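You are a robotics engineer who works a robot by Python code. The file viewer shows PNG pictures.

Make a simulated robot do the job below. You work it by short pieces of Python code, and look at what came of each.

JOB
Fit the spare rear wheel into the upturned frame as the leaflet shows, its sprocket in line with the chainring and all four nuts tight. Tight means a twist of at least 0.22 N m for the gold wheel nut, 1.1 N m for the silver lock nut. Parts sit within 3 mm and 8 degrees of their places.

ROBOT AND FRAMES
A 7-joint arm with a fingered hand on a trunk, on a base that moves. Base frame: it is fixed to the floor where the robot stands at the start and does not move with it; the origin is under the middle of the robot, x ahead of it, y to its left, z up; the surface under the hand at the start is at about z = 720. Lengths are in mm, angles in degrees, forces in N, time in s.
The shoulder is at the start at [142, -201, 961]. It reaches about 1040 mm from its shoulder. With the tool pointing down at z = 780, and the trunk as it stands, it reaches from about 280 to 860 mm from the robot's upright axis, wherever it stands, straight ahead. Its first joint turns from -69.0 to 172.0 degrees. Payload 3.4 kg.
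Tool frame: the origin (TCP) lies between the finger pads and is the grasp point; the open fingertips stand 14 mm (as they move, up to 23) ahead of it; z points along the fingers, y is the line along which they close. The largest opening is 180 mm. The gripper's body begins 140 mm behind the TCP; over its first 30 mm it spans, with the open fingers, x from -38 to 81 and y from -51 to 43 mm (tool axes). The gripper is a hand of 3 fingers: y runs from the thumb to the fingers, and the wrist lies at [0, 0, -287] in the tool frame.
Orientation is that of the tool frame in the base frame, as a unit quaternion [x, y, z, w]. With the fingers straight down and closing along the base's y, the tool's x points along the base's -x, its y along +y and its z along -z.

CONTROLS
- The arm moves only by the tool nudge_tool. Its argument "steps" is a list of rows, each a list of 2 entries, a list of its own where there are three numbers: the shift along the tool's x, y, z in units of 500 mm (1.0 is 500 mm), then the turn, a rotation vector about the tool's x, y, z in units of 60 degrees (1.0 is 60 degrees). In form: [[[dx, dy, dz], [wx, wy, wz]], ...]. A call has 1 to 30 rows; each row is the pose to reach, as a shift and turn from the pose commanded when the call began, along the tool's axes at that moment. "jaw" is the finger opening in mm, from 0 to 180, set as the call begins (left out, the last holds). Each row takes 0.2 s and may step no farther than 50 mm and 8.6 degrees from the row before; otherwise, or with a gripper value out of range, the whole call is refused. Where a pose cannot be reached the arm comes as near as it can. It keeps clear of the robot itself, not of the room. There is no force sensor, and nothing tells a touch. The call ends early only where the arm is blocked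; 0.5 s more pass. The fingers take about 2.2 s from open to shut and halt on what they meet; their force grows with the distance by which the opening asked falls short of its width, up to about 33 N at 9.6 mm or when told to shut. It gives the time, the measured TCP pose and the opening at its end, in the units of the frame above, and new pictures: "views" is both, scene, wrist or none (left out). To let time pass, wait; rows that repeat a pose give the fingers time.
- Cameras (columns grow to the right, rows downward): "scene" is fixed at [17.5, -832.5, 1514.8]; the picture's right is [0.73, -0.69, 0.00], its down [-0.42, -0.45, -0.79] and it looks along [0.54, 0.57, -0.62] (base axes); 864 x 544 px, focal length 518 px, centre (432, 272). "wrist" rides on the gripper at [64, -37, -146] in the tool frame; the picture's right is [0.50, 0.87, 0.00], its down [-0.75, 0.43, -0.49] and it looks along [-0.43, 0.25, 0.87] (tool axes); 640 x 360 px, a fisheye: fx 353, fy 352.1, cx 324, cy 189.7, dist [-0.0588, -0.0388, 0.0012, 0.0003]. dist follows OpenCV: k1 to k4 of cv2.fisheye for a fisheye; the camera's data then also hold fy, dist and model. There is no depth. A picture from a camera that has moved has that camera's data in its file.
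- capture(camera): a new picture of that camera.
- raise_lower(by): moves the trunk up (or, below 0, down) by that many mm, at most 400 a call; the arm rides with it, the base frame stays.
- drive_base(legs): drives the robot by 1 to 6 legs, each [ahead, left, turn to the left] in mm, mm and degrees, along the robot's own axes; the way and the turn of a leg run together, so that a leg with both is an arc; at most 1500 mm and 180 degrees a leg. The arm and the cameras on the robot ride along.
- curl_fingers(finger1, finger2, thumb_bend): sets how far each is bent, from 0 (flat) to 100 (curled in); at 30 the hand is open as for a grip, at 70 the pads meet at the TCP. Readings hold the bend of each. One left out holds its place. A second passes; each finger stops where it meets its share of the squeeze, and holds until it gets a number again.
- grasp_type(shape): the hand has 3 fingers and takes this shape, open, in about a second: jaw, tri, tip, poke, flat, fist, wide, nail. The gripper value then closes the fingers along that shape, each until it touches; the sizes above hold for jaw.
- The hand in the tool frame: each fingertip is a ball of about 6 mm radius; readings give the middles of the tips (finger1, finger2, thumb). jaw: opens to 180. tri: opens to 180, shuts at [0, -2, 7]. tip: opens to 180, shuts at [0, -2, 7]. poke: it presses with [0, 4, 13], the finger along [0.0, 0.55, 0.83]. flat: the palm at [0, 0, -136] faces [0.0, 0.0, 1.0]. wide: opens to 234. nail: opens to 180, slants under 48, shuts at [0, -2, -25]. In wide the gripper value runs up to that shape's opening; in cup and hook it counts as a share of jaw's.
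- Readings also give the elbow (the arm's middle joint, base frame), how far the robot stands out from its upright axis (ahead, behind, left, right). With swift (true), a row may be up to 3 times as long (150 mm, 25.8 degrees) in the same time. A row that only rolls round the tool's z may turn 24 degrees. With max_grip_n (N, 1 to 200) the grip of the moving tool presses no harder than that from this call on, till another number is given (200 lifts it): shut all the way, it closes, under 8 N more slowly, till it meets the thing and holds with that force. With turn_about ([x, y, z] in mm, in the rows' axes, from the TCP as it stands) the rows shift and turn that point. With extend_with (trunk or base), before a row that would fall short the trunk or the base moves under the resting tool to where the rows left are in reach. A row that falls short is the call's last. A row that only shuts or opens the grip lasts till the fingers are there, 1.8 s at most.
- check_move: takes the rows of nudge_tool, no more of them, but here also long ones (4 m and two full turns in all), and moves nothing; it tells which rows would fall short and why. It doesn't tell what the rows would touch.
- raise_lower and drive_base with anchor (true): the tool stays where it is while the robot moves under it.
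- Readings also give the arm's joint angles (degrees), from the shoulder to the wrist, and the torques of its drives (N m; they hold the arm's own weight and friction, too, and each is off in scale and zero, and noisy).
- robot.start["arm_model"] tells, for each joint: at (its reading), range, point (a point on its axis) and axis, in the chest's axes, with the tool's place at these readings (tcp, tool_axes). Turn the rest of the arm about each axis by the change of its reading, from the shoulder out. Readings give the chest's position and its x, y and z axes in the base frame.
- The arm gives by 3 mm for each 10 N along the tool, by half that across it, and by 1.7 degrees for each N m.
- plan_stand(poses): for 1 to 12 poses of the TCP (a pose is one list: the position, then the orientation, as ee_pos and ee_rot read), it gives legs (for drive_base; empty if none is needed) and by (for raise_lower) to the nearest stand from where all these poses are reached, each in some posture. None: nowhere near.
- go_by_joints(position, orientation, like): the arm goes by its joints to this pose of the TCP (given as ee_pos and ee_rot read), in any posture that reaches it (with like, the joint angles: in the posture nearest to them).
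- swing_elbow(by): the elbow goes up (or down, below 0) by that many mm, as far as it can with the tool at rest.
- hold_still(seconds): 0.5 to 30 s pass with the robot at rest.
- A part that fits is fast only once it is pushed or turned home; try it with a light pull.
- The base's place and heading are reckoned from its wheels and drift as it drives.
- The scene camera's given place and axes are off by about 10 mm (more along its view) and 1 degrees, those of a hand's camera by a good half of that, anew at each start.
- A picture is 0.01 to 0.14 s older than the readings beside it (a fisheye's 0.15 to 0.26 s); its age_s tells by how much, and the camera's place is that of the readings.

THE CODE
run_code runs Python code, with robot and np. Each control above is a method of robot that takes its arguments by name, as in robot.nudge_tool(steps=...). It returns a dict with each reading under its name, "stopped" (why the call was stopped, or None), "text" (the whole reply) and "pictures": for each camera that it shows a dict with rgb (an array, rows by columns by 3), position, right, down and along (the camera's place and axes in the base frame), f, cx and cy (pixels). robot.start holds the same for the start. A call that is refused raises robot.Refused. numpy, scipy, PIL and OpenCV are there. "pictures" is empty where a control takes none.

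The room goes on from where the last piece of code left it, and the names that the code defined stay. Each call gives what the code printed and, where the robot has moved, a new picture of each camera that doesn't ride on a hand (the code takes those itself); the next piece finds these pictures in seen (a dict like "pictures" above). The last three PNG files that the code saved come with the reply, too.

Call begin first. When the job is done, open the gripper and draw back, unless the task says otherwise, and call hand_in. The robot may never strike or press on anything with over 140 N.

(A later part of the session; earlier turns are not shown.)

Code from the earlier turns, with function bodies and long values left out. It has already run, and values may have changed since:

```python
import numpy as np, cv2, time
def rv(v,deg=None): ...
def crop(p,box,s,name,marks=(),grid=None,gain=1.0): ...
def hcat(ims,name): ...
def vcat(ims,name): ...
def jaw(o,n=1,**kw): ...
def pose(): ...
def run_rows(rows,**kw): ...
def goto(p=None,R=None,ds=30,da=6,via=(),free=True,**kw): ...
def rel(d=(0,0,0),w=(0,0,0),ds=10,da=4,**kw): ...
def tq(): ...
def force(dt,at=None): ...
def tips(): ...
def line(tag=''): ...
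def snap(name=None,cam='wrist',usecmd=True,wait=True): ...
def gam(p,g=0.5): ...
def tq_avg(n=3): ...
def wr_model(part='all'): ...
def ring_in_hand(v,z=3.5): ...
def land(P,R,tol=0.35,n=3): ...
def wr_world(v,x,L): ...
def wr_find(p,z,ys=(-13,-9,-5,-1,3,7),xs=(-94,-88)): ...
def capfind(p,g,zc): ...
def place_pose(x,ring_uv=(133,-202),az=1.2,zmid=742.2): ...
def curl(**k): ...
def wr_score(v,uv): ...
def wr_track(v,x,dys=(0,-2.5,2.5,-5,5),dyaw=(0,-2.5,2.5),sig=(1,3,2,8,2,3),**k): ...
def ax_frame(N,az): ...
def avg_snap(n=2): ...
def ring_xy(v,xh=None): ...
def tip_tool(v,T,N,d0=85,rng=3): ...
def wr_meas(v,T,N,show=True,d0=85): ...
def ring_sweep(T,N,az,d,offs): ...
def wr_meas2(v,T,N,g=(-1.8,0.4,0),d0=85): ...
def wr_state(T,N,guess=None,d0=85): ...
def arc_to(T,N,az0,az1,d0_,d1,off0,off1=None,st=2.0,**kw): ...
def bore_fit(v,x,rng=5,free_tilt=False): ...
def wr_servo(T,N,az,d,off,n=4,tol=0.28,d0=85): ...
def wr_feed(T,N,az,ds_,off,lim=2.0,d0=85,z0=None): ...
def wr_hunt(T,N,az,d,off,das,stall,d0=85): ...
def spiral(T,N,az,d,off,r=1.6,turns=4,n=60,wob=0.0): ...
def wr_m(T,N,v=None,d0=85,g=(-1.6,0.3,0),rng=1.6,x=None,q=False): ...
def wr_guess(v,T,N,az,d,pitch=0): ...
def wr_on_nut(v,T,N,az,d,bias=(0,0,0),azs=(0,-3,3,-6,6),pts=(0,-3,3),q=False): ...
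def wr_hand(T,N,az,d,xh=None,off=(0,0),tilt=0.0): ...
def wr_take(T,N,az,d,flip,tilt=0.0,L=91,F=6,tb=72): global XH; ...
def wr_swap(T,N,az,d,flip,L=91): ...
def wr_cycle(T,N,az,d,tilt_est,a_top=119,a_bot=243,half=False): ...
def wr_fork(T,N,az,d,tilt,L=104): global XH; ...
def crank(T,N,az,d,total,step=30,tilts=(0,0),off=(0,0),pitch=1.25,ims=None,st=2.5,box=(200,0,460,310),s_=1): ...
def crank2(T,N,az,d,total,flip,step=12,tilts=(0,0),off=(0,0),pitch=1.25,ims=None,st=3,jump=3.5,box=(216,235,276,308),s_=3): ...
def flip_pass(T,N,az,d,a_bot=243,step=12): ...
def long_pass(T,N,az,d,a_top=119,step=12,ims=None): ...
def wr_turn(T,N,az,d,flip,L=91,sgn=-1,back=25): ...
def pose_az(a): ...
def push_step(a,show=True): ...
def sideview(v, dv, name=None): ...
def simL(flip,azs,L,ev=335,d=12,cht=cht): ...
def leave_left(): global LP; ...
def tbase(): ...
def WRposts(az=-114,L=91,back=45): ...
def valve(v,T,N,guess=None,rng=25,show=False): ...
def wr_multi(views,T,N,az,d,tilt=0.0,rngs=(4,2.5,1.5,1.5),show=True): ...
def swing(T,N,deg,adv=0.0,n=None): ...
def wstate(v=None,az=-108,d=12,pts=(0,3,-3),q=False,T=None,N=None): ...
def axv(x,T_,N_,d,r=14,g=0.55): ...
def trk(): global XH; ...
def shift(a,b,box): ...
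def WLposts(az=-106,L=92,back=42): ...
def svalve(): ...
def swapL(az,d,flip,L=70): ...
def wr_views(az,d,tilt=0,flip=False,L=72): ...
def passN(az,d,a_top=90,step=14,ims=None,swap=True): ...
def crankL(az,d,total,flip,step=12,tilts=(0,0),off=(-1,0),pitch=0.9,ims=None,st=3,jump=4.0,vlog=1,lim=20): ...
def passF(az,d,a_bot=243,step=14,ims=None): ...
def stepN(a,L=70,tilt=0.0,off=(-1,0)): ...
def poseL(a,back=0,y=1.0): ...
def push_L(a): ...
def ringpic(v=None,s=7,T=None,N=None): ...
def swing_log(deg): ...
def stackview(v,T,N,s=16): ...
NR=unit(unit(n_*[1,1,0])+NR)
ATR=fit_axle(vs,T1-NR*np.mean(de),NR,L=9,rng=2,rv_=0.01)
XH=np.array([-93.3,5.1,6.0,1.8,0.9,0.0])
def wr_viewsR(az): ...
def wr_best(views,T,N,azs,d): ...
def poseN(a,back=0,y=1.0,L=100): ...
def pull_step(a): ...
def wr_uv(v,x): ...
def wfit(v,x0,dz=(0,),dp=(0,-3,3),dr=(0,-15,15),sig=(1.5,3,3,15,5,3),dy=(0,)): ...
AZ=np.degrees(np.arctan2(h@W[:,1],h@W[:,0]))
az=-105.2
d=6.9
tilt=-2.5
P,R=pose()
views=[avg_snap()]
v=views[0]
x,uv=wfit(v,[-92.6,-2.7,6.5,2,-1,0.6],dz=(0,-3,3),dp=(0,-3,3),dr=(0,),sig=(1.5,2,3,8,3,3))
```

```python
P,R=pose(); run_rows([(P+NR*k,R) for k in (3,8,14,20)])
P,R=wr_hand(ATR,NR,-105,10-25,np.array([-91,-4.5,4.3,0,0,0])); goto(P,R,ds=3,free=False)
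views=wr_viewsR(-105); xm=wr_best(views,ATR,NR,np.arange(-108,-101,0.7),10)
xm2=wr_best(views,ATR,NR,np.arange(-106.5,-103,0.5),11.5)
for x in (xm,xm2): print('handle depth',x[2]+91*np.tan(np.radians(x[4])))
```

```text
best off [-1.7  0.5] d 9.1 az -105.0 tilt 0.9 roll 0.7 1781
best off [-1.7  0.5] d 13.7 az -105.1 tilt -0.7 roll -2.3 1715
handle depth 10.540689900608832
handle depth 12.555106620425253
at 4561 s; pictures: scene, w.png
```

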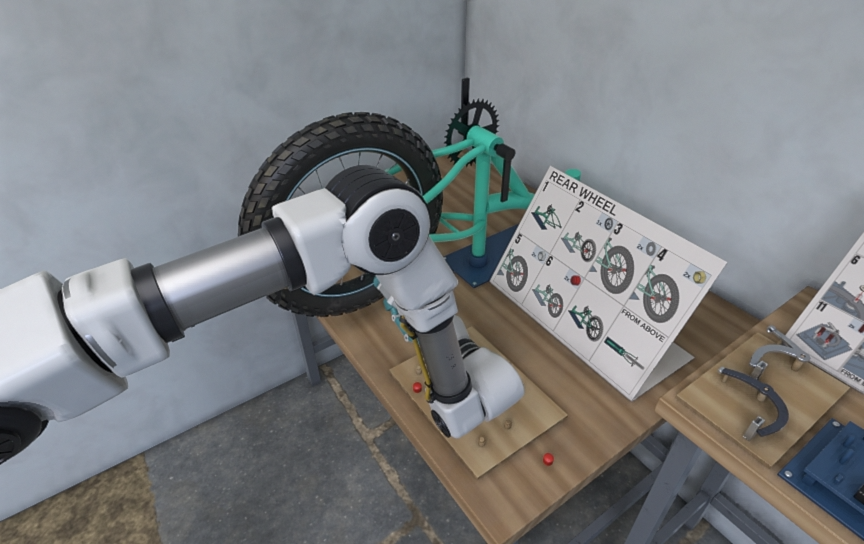

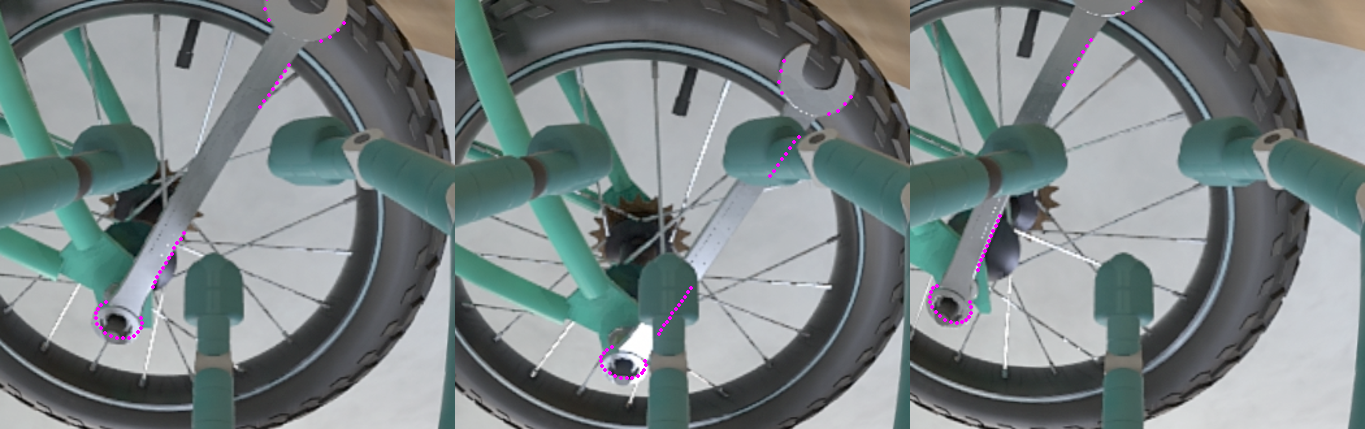

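```python
az=-105.0; d=10.2; tilt=0.0
wr_take(ATR,NR,az-0.5,d,False,tilt,L=91,F=6,tb=71.5); print(XH, np.round(tips(),1))
v=avg_snap(); x,uv=wfit(v,[-93,0,4.3,0,0,0],dz=(0,-2,2),dp=(0,-2,2),dr=(0,),sig=(1.5,2,2,8,2,3))
hcat([crop(gam(v,0.9),(120,0,520,360),1.6,None,marks=list(uv[::2])), ringpic(v,T=ATR,N=NR)],'w.png')
```

```text
cmd [ 448.68 -320.52  881.8 ] dev [ 0.62  0.22 -0.4 ] tq [-0.88 21.03 -0.01 -2.74 -0.29  0.6   0.03] tips [ 19.1  13.1   7.  -19.2  12.2   6.5  -0.1  -9.9   8. ] o 14.2
[-91.     0.87   4.3    0.     0.     0.  ] [[ 19.1  13.1   7. ]
 [-19.2  12.2   6.5]
 [ -0.1  -9.9   8. ]]
fit 21.8 [-93.8   0.6   6.7   6.    5.4  -0.4] | 2nd 21.8 [-93.4   0.5   6.3   5.9   5.1  -0.3]
at 4566 s; pictures: scene, w.png
```

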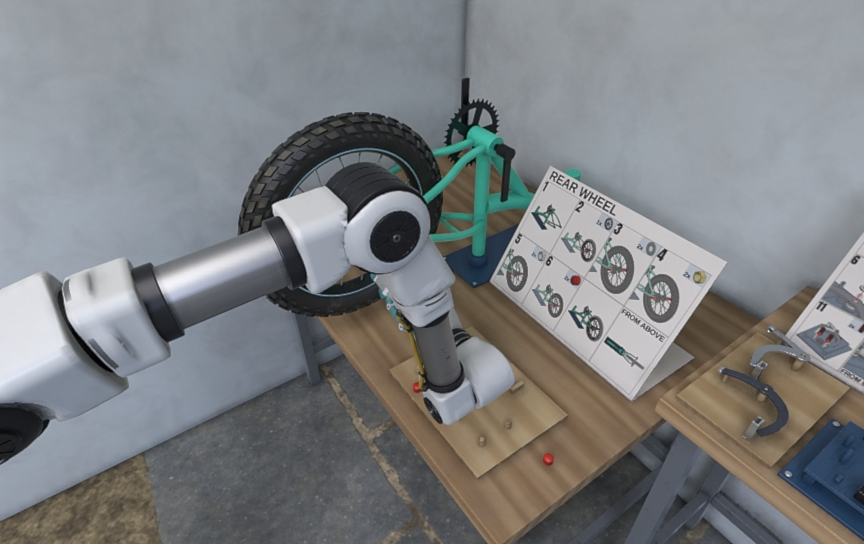

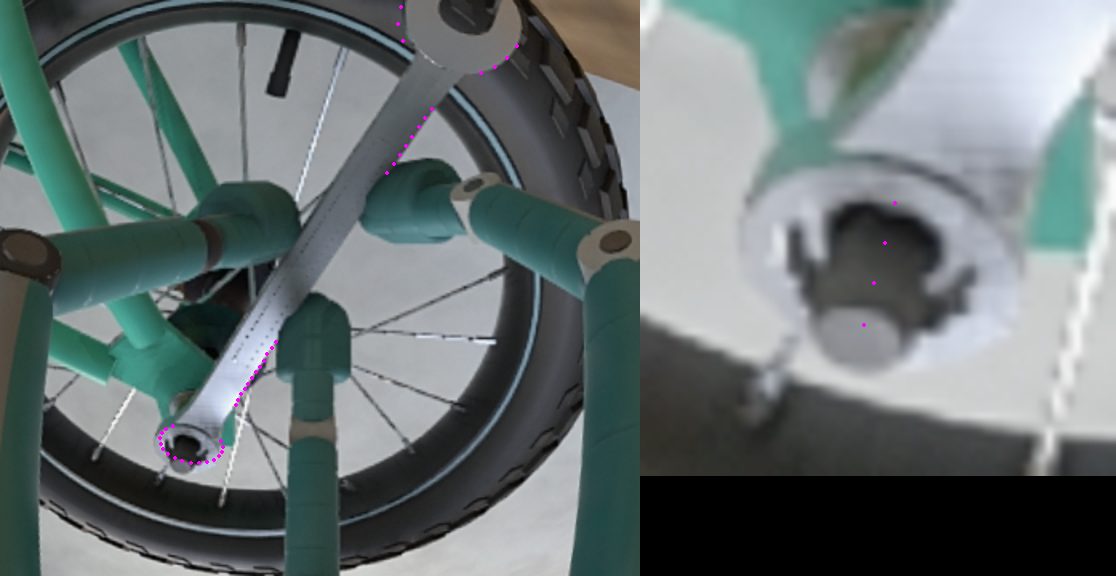

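```python
def gap(): t=tips()[:,1]; return round(float(t[:2].mean()-t[2]),1),np.round(t,1)
print(gap())
for dg in (-2,-2,-2):
    swing(ATR,NR,dg,n=2); print(gap())
rel([0,0,0],max_grip_n=8); curl(thumb_bend=72.5); print(gap()); line()
v=avg_snap(); x,uv=wfit(v,[-93,0,4.3,0,0,1.5],dz=(0,-2,2),dp=(0,-2,2),dr=(0,),sig=(1.5,2,2,8,2,3))
hcat([crop(gam(v,0.9),(120,0,520,360),1.6,None,marks=list(uv[::2])), ringpic(v,T=ATR,N=NR)],'w.png')
```

```text
(21.1, array([13.1, 12.2, -8.5]))
(21.1, array([14.3, 12.7, -7.6]))
(21.0, array([14.2, 12.7, -7.6]))
(14.4, array([11.6, 12.2, -2.5]))
(13.3, array([11.6, 12.2, -1.4]))
 cmd [ 457.5  -322.7   884.64] dev [-0.7   0.    0.46] tq [-0.81 22.27  0.01 -4.33  0.57  0.76  0.02] tips [ 18.8  11.6   7.9 -19.5  12.2   7.2   0.   -1.4   6.1] o 8.1
fit 17.1 [-95.5   1.3   6.4  -1.1  -4.2   4.5] | 2nd 17.0 [-96.9   1.7   8.1  -1.8  -5.2   4.6]
at 4571 s; pictures: scene, w.png
```

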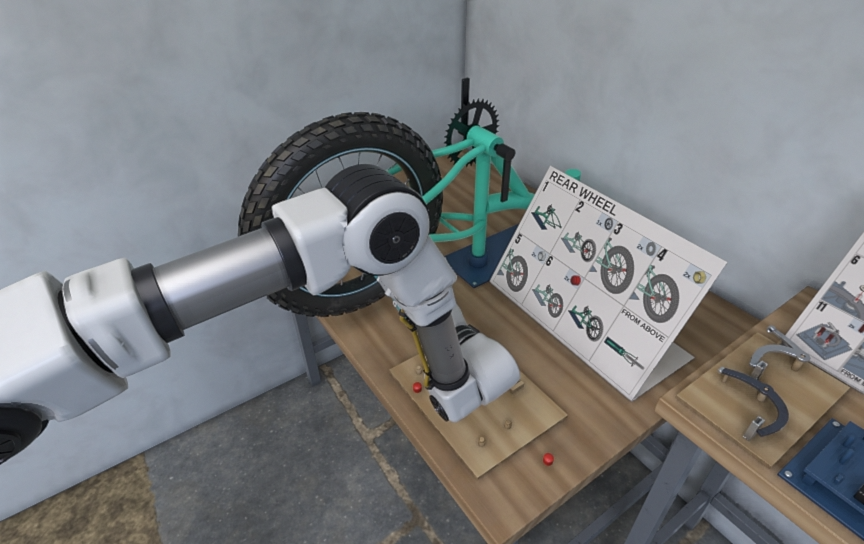

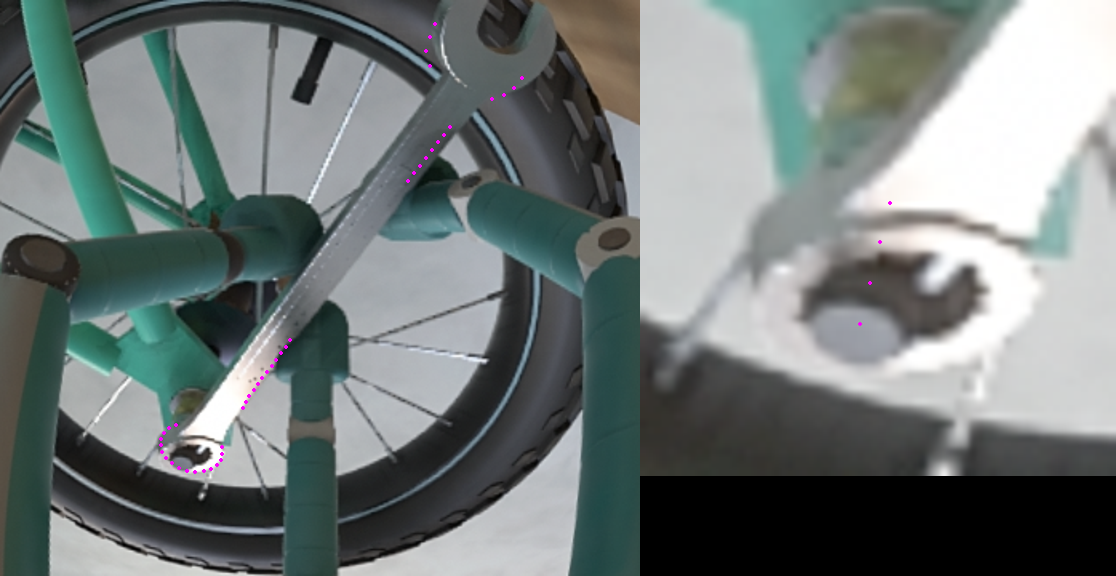

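```python
x,uv=wfit(v,[-93,2,0,0,4,2],dz=(0,-3,3),dp=(0,-4,4),dr=(-45,-30,30,45),sig=(1.5,2,3,12,4,3))
hcat([crop(gam(v,0.9),(150,0,520,330),3,None,marks=list(uv[::2]))],'w.png'); print(gap())
```

```text
fit 21.1 [-90.    0.1  -4.3  32.6  12.1   0.8] | 2nd 21.0 [-92.8   0.5  -2.3  22.9   5.1   2.7]
(14.1, array([11.6, 12.2, -2.2]))
at 4571 s; pictures: w.png
```

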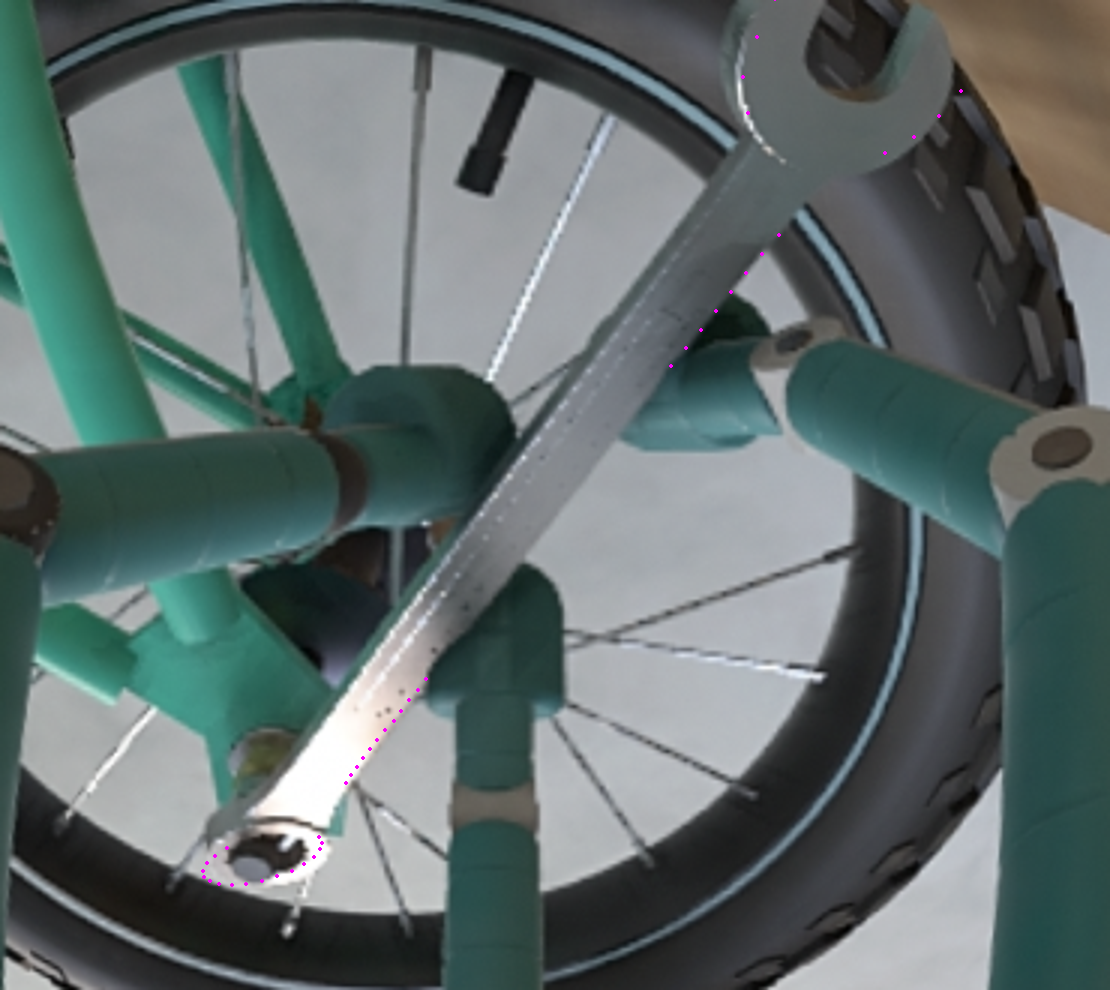

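```python
P,R=pose(); run_rows([(P-NR*k,R) for k in (1,2,3,4,5,6)]); print(gap())
ims=[]
for j in range(2):
    for i in range(3):
        swing(ATR,NR,2.0,n=2); P,R=pose(); g=R.T@[0,0,-1]; print(gap(),'down angle %.1f'%np.degrees(np.arctan2(g[1],g[0])))
    v=avg_snap(); x,uv=wfit(v,[-93,1,-7,25,4,2],dz=(0,-3,3),dp=(0,-4,4),dr=(0,-15),sig=(1.5,2,3,12,4,3))
    ims+= [crop(gam(v,0.9),(120,0,520,360),1.0,None,marks=list(uv[::2])), ringpic(v,s=5,T=ATR,N=NR)]
    if x[5]<-1.5: break
hcat(ims,'w.png')
```

```text
(13.3, array([11.6, 10.7, -2.2]))
(13.3, array([11.6, 10.7, -2.2])) down angle 19.5
(13.3, array([11.6, 10.7, -2.2])) down angle 17.5
(13.3, array([11.6, 10.7, -2.2])) down angle 15.5
fit 20.1 [-90.6  -0.5 -10.5   6.2   6.1   1.3] | 2nd 19.9 [-90.6  -0.7 -10.8   8.8   6.9   1.1]
(13.3, array([11.6, 10.7, -2.2])) down angle 13.5
(13.3, array([11.6, 10.7, -2.2])) down angle 11.5
(13.3, array([11.6, 10.7, -2.2])) down angle 9.5
fit 21.0 [-90.1  -1.1 -10.6   0.    2.9   2.3] | 2nd 20.9 [-90.7  -0.9 -10.8   4.1   5.5   1.4]
at 4578 s; pictures: scene, w.png
```

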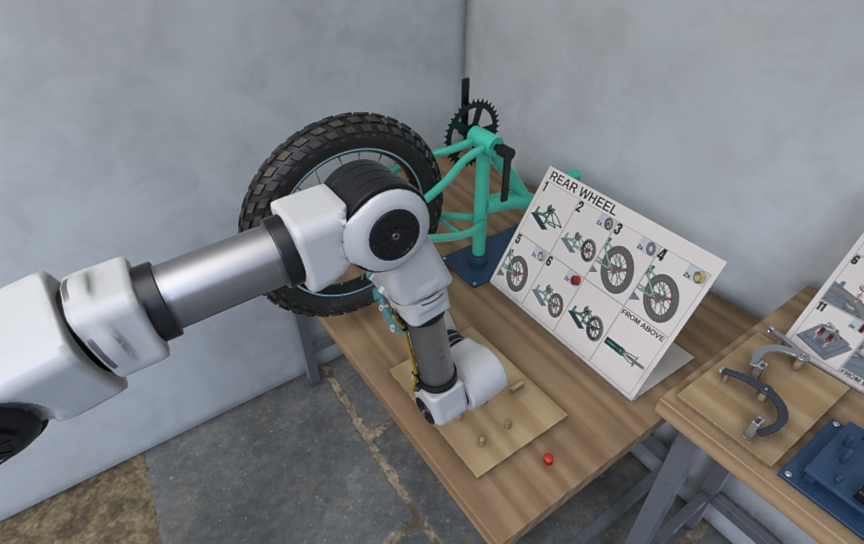

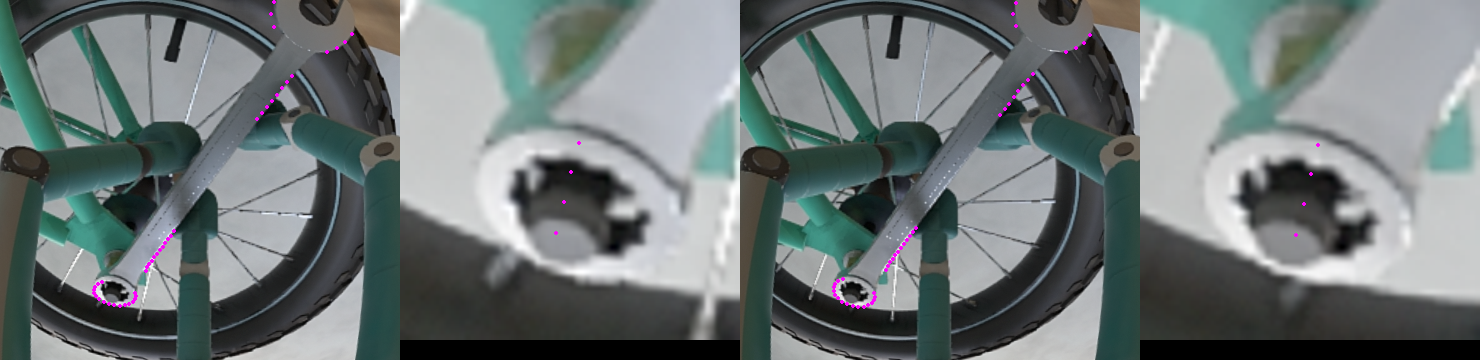

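```python
P,R=pose(); run_rows([(P-NR*k,R) for k in (1,2,3,4,5,6,7,8)]); print(gap())
swing(ATR,NR,7.3,n=7); P,R=pose(); g=R.T@[0,0,-1]; print(gap(),'down angle %.1f'%np.degrees(np.arctan2(g[1],g[0])))
v=avg_snap(); x,uv=wfit(v,[-90.5,-1,-17,0,0,2],dz=(0,-2,2),dp=(0,-3,3),dr=(0,-10,10),sig=(1.5,2,3,12,4,3))
P,R=pose(); print('tip in tool',np.round(R.T@(ATR-P),1))
hcat([crop(gam(v,0.9),(120,0,520,360),1.6,None,marks=list(uv[::2])), ringpic(v,T=ATR,N=NR)],'w.png')
```

```text
(13.3, array([11.6, 10.7, -2.2]))
(13.1, array([11.1, 10.7, -2.2])) down angle 2.2
fit 21.5 [-89.8  -1.2 -18.6  -2.    1.5   1.2] | 2nd 21.5 [-89.7  -1.2 -18.6  -2.2   1.5   1.2]
tip in tool [-91.   -1.8 -19.9]
at 4583 s; pictures: scene, w.png
```

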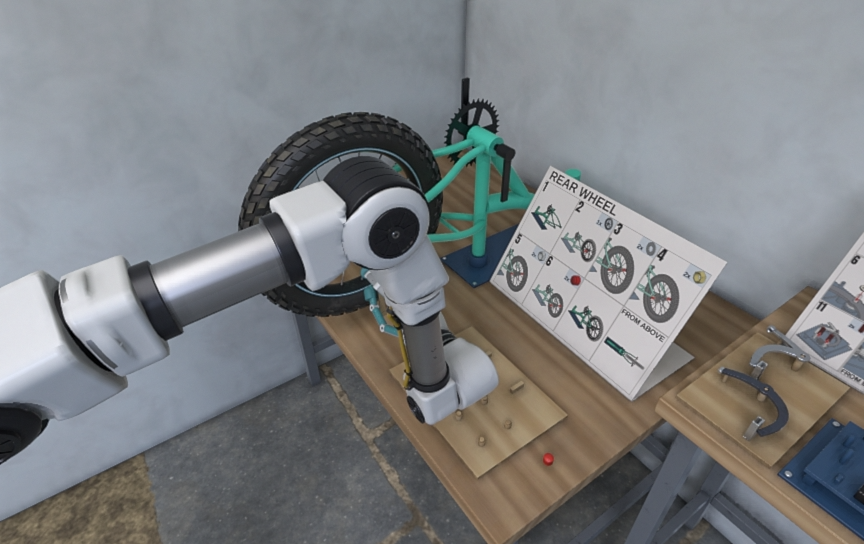

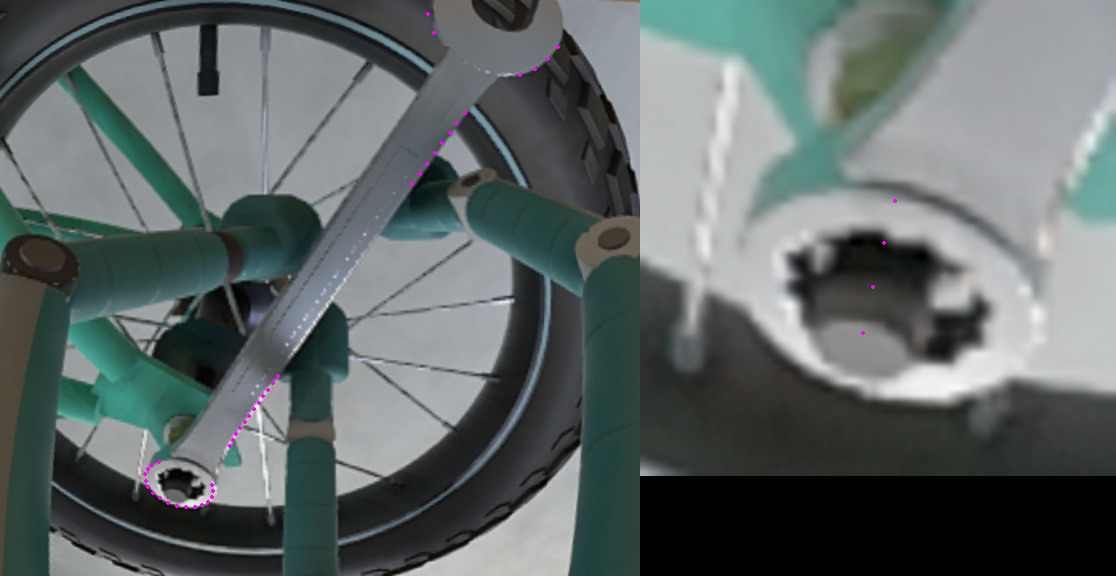

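```python
curl(thumb_bend=69); curl(thumb_bend=66); jaw(46)
P,R=pose(); goto(P+R[:,1]*5.5,R,ds=2,free=False)
v=avg_snap(); a=ringpic(v,T=ATR,N=NR)
P,R=pose(); run_rows([(P+NR*k,R) for k in (2,5,9,14,20,26,32,38,44,50)])
v=avg_snap(); P,R=pose(); print('tip in tool',np.round(R.T@(ATR-P),1))
hcat([a,crop(gam(v,0.9),(120,0,520,360),1.3,None), ringpic(v,T=ATR,N=NR)],'w.png')
```

```text
tip in tool [-91.   -7.3  30.1]
at 4590 s; pictures: scene, w.png
```

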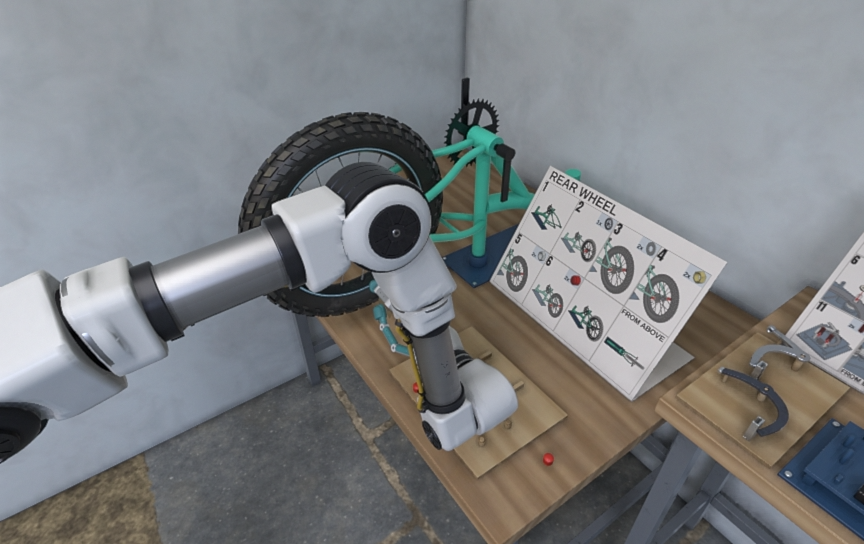

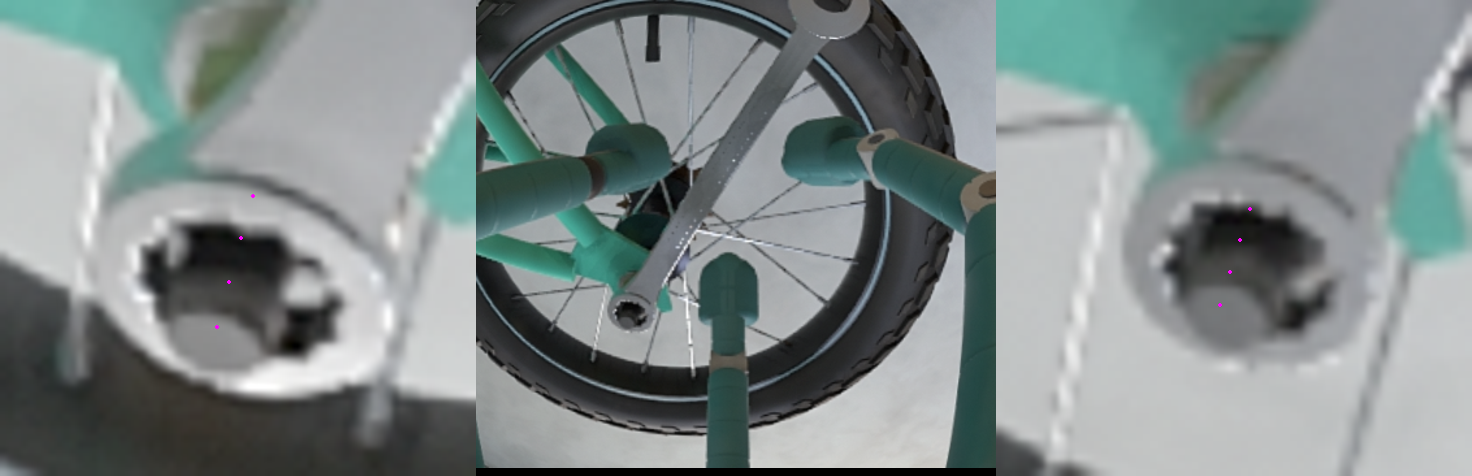

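```python
jaw(0,1,max_grip_n=6); print(np.round(tips(),1))
P,R=pose(); RW0=R.copy()
def at_tip(p,R=None):
    R=RW0 if R is None else R; return ATR-R@np.array(p,float),R
goto(*at_tip([-18.5,3,30]),ds=12,free=False); goto(*at_tip([-18.5,3,17]),ds=3,free=False)
t0=tq_avg() ; ims=[]
for zt in (15,14,13,12,11,10,9,8,7):
    goto(*at_tip([-18.5,3,zt]),ds=1,free=False); v=snap(); f=force(tq()-t0)@NR
    print(zt,np.round(v['R'].T@(ATR-v['P']),1),round(f,1),np.round(tips()[:,2],1))
    ims.append(crop(gam(v,0.7),(230,110,370,230),2.2,None))
    if f>3.5: break
vcat([hcat(ims[:5]),hcat(ims[-5:])],'w.png')
```

```text
[[ 4.3  1.9  7.6]
 [-4.7  1.1  7.6]
 [ 0.4 -5.8  7.2]]
15 [-18.9   2.5  14.7] -0.0 [7.6 7.6 7.2]
14 [-18.7   2.9  13.3] 0.6 [7.6 7.6 7.2]
13 [-18.4   2.5  12.2] -0.4 [7.6 7.6 7.2]
12 [-19.1   2.8  11.7] 0.6 [7.6 7.6 7.2]
11 [-18.9   3.   10.1] 0.7 [7.6 7.6 7.2]
10 [-19.    3.5   9.8] 1.4 [7.6 7.6 7.2]
9 [-18.4   2.3   8.5] 1.2 [7.6 7.6 7.2]
8 [-18.6   2.5   8. ] 2.4 [7.6 7.6 7.2]
7 [-19.    2.9   8.2] 4.6 [7.6 8.4 7.2]
Traceback (most recent call last):
  File "code499", line 12, in <module>
    vcat([hcat(ims[:5]),hcat(ims[-5:])],'w.png')
          ~~~~^^^^^^^^^
TypeError: hcat() missing 1 required positional argument: 'name'
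at 4606 s; pictures: scene
```

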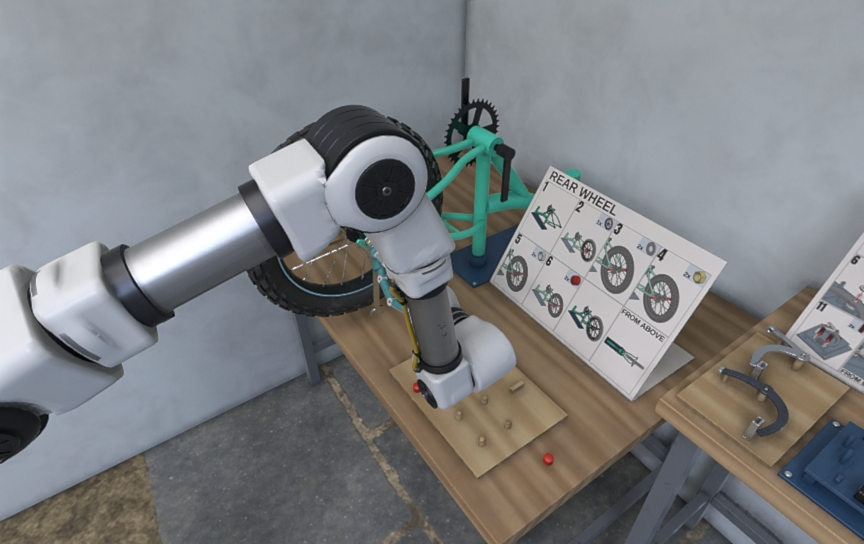

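```python
run_rows([at_tip([-18.5,3,z]) for z in (8,9,10.5,12,14,17,22,30,36)])
goto(*at_tip([-93,-6,36]),ds=12,free=False); jaw(46); robot.hold_still(seconds=1.5)
v=avg_snap(); x,uv=wfit(v,[-92,-5.5,41,0,0,2],dz=(0,-2,2),dp=(0,-3,3),dr=(0,-10,10),sig=(1.5,2,1,12,4,3))
hcat([ims[-1],crop(gam(v,0.9),(120,0,520,360),1.5,None,marks=list(uv[::2])), ringpic(v,T=ATR,N=NR)],'w.png')
```

```text
fit 21.5 [-91.7  -4.9  41.7  -1.2   2.3   1.6] | 2nd 21.5 [-91.6  -4.9  41.5  -1.2   2.3   1.6]
at 4613 s; pictures: scene, w.png
```

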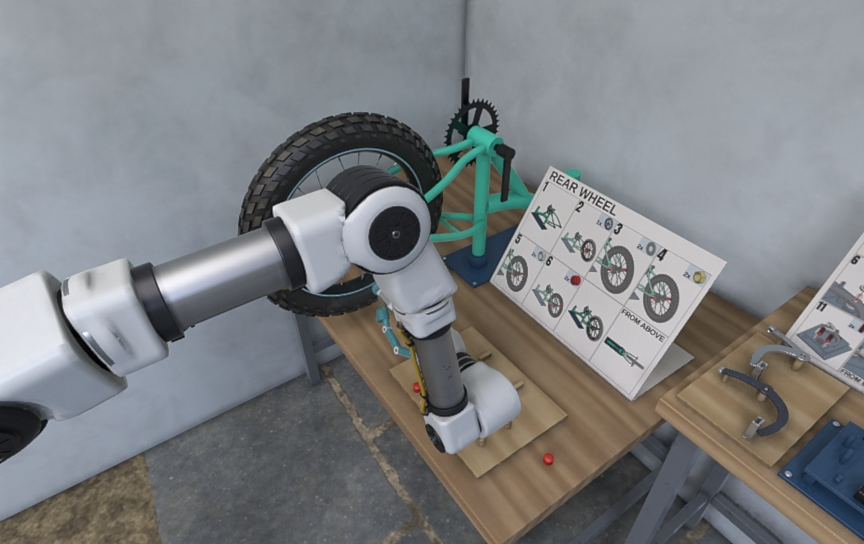

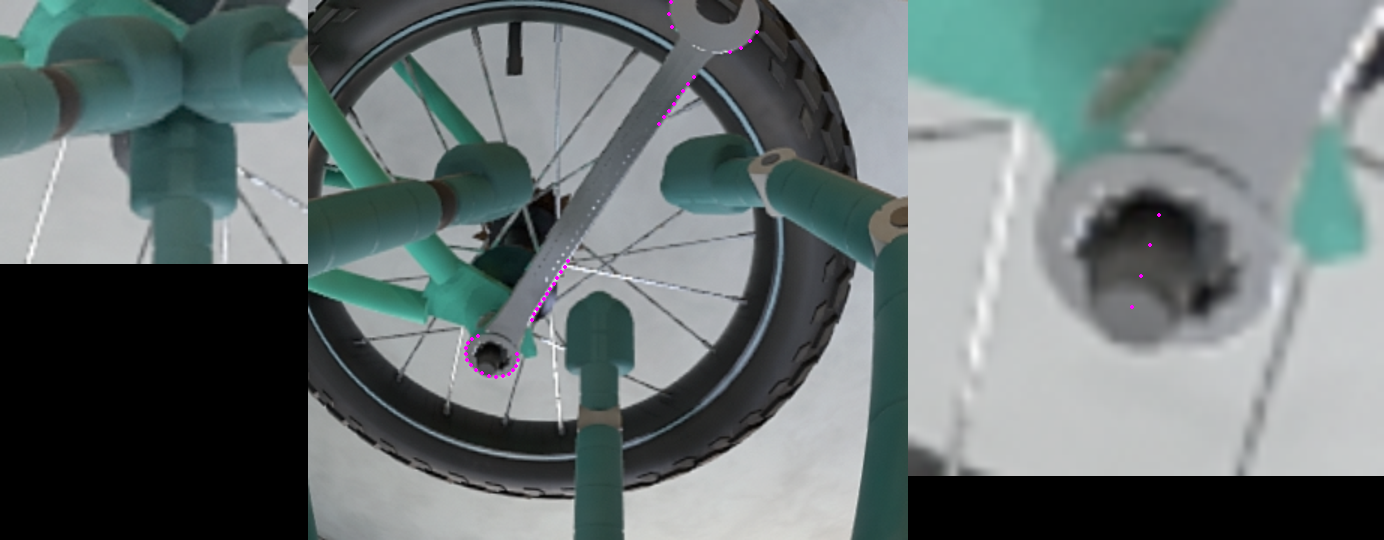

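```python
cW=v['P']+v['R']@x[:3]; cW=cW+NR*((ATR-cW)@NR-5.3); RWr=RW0@rv([0,0,x[5]])
def at_wr(p): return cW-RWr@np.array(p,float),RWr
run_rows([at_wr([-93,-4.5,4.3+k]) for k in (34,28,22,16,11,7,3,0)])
goto(*at_wr([-93,-1.5,4.3]),ds=1.5,free=False)
jaw(31,1,max_grip_n=6); v=avg_snap(); P,R=pose(); print('ring by measured pose',np.round(v['R'].T@(cW-v['P']),1),np.round(tips(),1))
x,uv=wfit(v,[-93,-1.5,4.3,0,0,0],dz=(0,),dp=(0,-3,3),dr=(0,),sig=(1.5,2,0.7,8,3,3))
hcat([crop(gam(v,0.9),(120,0,520,360),1.6,None,marks=list(uv[::2])), ringpic(v,T=ATR,N=NR)],'w.png')
```

```text
ring by measured pose [-93.5  -1.2   4. ] [[ 20.   11.    7.4]
 [-18.6  10.6   8.1]
 [ -0.1 -21.4   7.3]]
fit 19.3 [-93.1  -1.4   3.5  -3.4   1.3  -1.1] | 2nd 19.2 [-93.2  -1.4   3.6  -2.8   1.2  -1.1]
at 4618 s; pictures: scene, w.png
```

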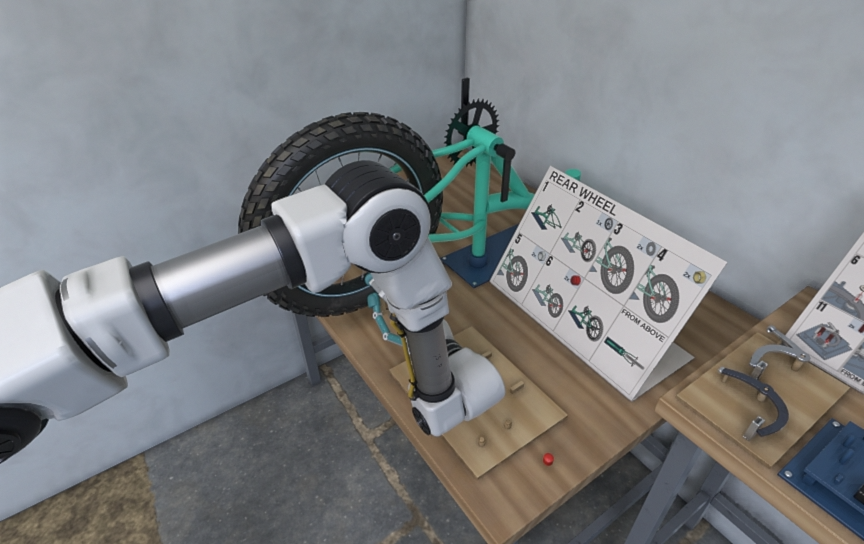

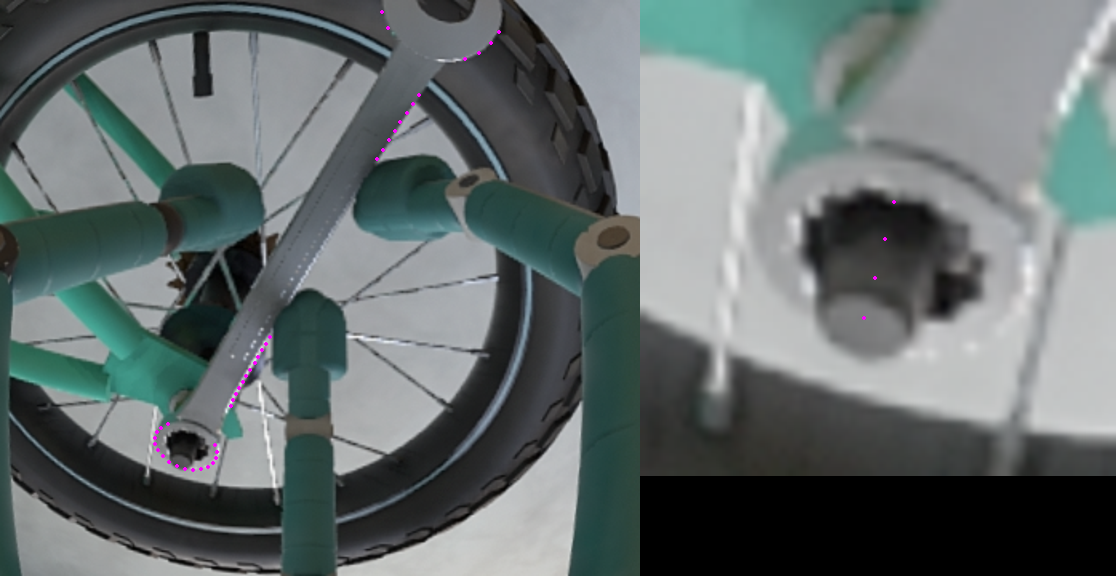

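```python
goto(*at_wr([-93,0.0,5.6]),ds=1.5,free=False)
for tb in (66,68,69.5,70.5,71.5):
    curl(thumb_bend=tb); print(tb,gap())
ims=[]
for i in range(3):
    v=avg_snap(); x,uv=wfit(v,[-93,0,5.3,0,0,0],dz=(0,),dp=(0,-3,3),dr=(0,),sig=(1.5,2,0.7,8,3,3)); print(gap())
    ims.append(crop(gam(v,0.9),(150,0,500,330),1.3,None,marks=list(uv[::2]))); robot.hold_still(seconds=1.5)
hcat(ims,'w.png')
```

```text
66 (27.9, array([ 11. ,  11.5, -16.6]))
68 (23.0, array([ 12.5,  11.8, -10.8]))
69.5 (21.6, array([13.2, 11.8, -9.1]))
70.5 (20.5, array([13.5, 12.5, -7.5]))
71.5 (20.6, array([14.5, 12.5, -7.1]))
fit 19.1 [-93.7  -0.2   6.1   6.8   3.4   0.9] | 2nd 16.1 [-92.5   0.2   5.1   5.3  -3.7   1.9]
(20.6, array([14.5, 12.5, -7.1]))
fit 19.6 [-93.7  -0.3   5.7   4.7   2.9   1. ] | 2nd 16.6 [-92.5   0.2   5.1   5.   -3.6   1.9]
(20.6, array([14.5, 12.5, -7.1]))
fit 19.1 [-93.8  -0.2   5.9   4.9   3.    1. ] | 2nd 16.2 [-92.5   0.2   5.2   5.2  -3.5   1.9]
(20.6, array([14.5, 12.5, -7.1]))
at 4628 s; pictures: scene, w.png
```

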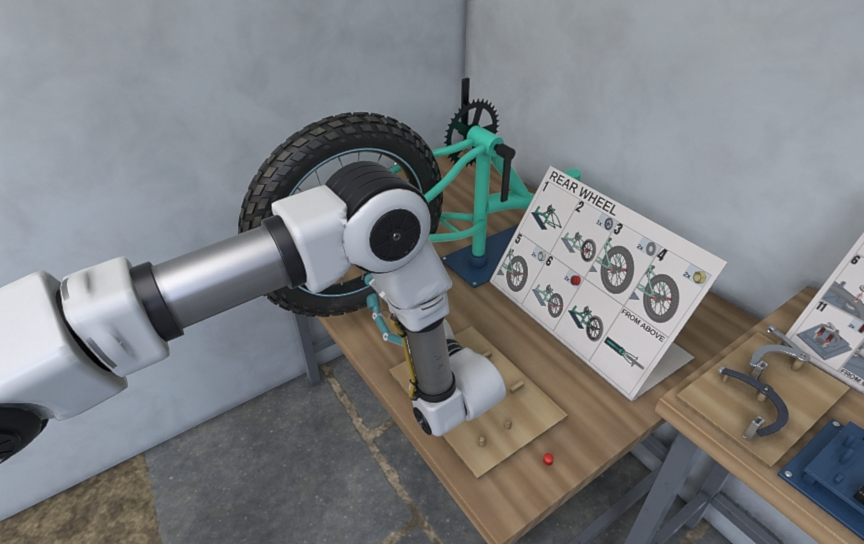

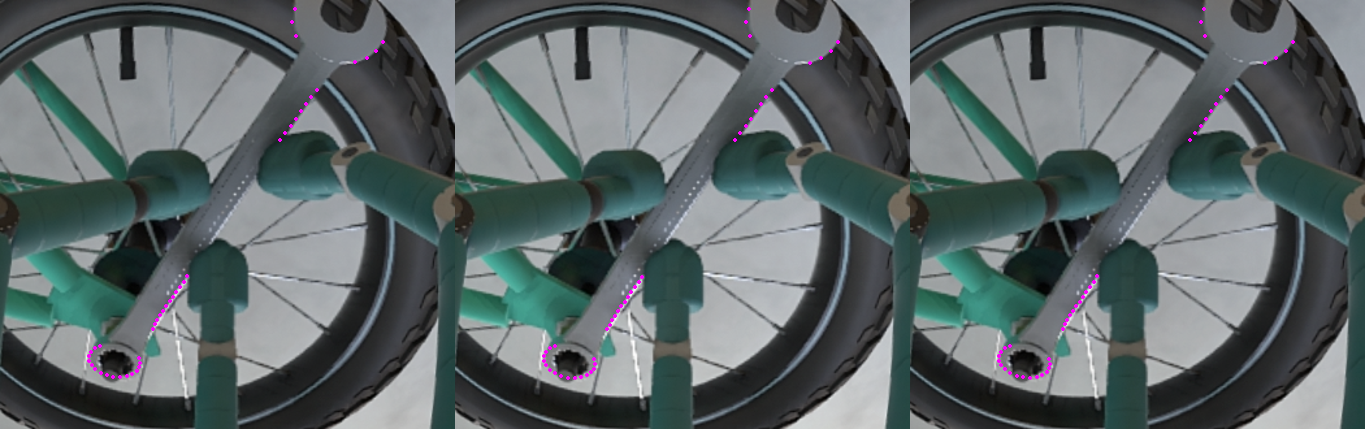

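```python
def regrip(zr,y=0.5):
    for tb in (69.5,68,66): curl(thumb_bend=tb)
    goto(*at_wr([-93,-2.5,LZ[0]]),ds=1.5,free=False); goto(*at_wr([-93,-2.5,zr]),ds=1.5,free=False); LZ[0]=zr
    v=avg_snap(); x,uv=wfit(v,[-93,-2.5,zr,0,1.5,0],dz=(0,),dp=(0,-2,2),dr=(0,),sig=(1.5,2,0.7,8,3,3))
    goto(*at_wr([-93,y,zr]),ds=1.5,free=False)
    for tb in (68,69.5,70.5,71.5):
        curl(thumb_bend=tb); print(tb,gap())
    ims=[]
    for i in range(2):
        v=avg_snap(); x,uv=wfit(v,[-93,y,zr,0,1.5,0],dz=(0,),dp=(0,-2,2),dr=(0,),sig=(1.5,2,0.7,8,3,3)); print(gap(),'z0 %.1f'%(x[2]+x[0]*np.tan(np.radians(x[4]))), 'by pose',np.round(v['R'].T@(cW-v['P']),1))
        ims.append(crop(gam(v,0.9),(150,0,500,330),1.3,None,marks=list(uv[::2]))); robot.hold_still(seconds=1.5)
    hcat(ims+[ringpic(v,s=6,T=ATR,N=NR)],'w.png'); return x
LZ=[5.6]; x=regrip(7.3)
```

```text
fit 19.7 [-92.4  -2.8   5.8  -3.8   4.1  -1. ] | 2nd 19.7 [-93.4  -2.7   7.1  -3.6   1.3  -0.5]
68 (22.4, array([ 12.2,  12. , -10.3]))
69.5 (19.5, array([11.6, 10.3, -8.6]))
70.5 (16.9, array([11.6, 10.3, -6. ]))
71.5 (14.8, array([11.6, 10.3, -3.8]))
fit 20.5 [-93.3  -0.    6.3  -1.5  -0.1  -0.2] | 2nd 20.4 [-94.    0.    7.2  -1.5  -1.6   0.1]
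(14.8, array([11.6, 10.3, -3.8])) z0 6.5 by pose [-93.9  -0.4   6.7]
fit 20.2 [-93.9  -0.    7.2  -1.8  -1.9   0.2] | 2nd 20.2 [-93.3  -0.1   6.2  -1.7   0.3  -0.3]
(14.8, array([11.6, 10.3, -3.8])) z0 10.4 by pose [-93.9  -0.4   6.7]
at 4644 s; pictures: scene, w.png
```

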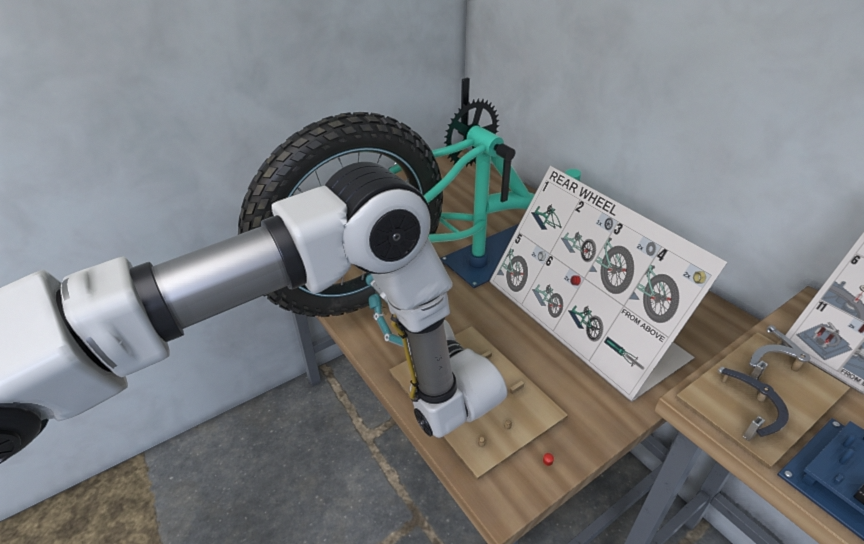

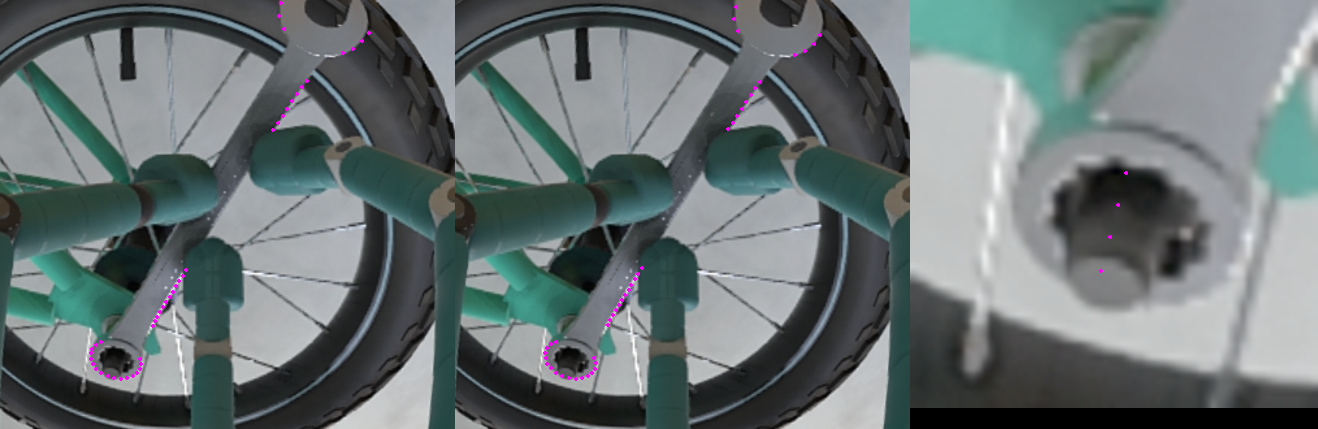

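```python
x=regrip(4.9,y=0.0)
```

```text
fit 19.6 [-93.7  -2.2   5.7   6.6   2.8  -0.5] | 2nd 19.6 [-93.7  -2.2   5.5   6.6   2.7  -0.5]
68 (22.2, array([ 11.6,  11.8, -10.5]))
69.5 (22.6, array([12.9, 13. , -9.7]))
70.5 (21.2, array([13.6, 13. , -7.9]))
71.5 (21.2, array([13.6, 13. , -7.9]))
fit 19.4 [-93.7   0.1   5.9   3.3   2.6   0.9] | 2nd 18.9 [-93.1   0.1   5.4   4.1   2.3   0.9]
(20.4, array([13.6, 13. , -7.1])) z0 1.6 by pose [-92.8   0.8   4.7]
fit 18.8 [-93.7   0.1   5.9   3.    2.6   0.9] | 2nd 17.6 [-93.    0.1   5.2   2.8   1.    1.1]
(20.4, array([13.6, 13. , -7.1])) z0 1.6 by pose [-92.8   0.8   4.7]
at 4657 s; pictures: scene, w.png
```

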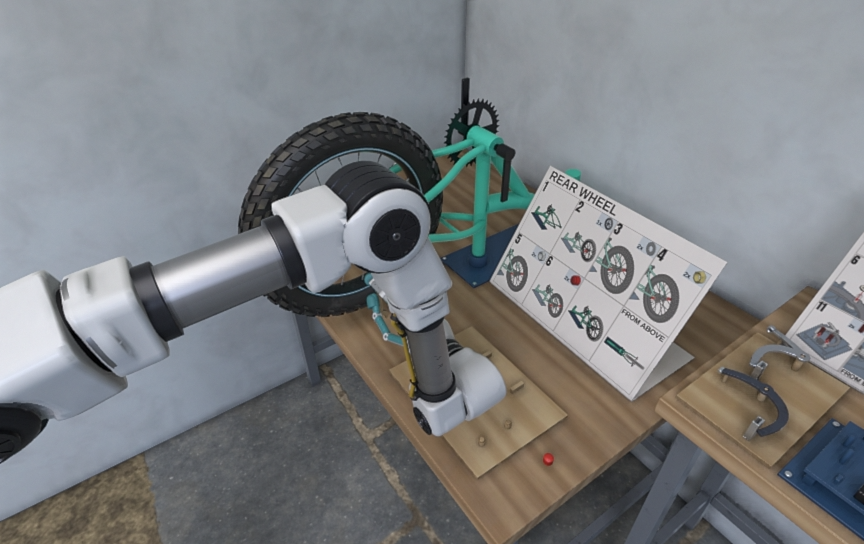

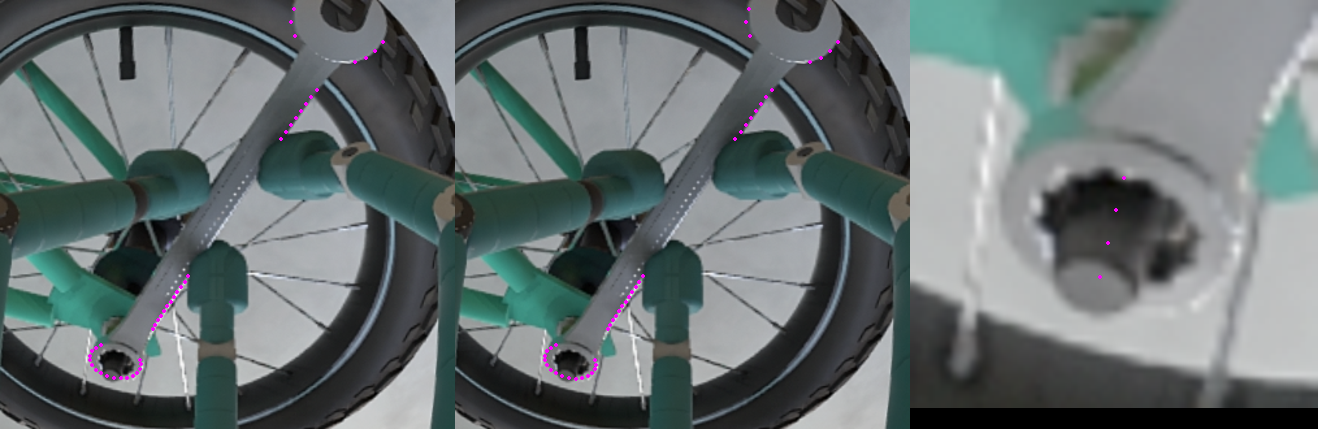

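```python
P,R=pose(); goto(P-R[:,0]*2.5-R[:,1]*0.7+NR*1.0,R,ds=1,free=False); print(gap())
ims=[]
def chk(x):
    v=avg_snap(); x,uv=wfit(v,x,dz=(0,),dp=(0,-2,2),dr=(0,),sig=(1.5,2,0.7,8,3,3)); print(gap(),'z0 %.1f'%(x[2]+x[0]*np.tan(np.radians(x[4]))))
    ims.append(crop(gam(v,0.9),(150,0,500,330),1.1,None,marks=list(uv[::2]))); return x,v
x,v=chk(x); robot.hold_still(seconds=3); x,v=chk(x)
rel([0,0,0],max_grip_n=8); curl(thumb_bend=72.3); robot.hold_still(seconds=3); x,v=chk(x)
hcat(ims+[ringpic(v,s=5,T=ATR,N=NR)],'w.png')
```

```text
(21.0, array([14. , 13.8, -7.1]))
fit 20.0 [-92.9   2.1   6.2   7.6   2.8  -0.1] | 2nd 19.9 [-92.8   2.    6.1   6.5   2.5   0. ]
(21.0, array([14. , 13.8, -7.1])) z0 1.6
fit 19.5 [-92.9   2.2   6.2   7.7   3.1  -0.2] | 2nd 19.4 [-93.    2.2   6.3   7.6   3.   -0.2]
(21.0, array([14. , 13.8, -7.1])) z0 1.3
fit 19.3 [-92.8   3.5   6.2   9.6   4.4  -0.6] | 2nd 19.3 [-92.8   3.5   6.1  10.    4.6  -0.6]
(22.1, array([15.3, 15. , -7. ])) z0 -0.9
at 4666 s; pictures: scene, w.png
```

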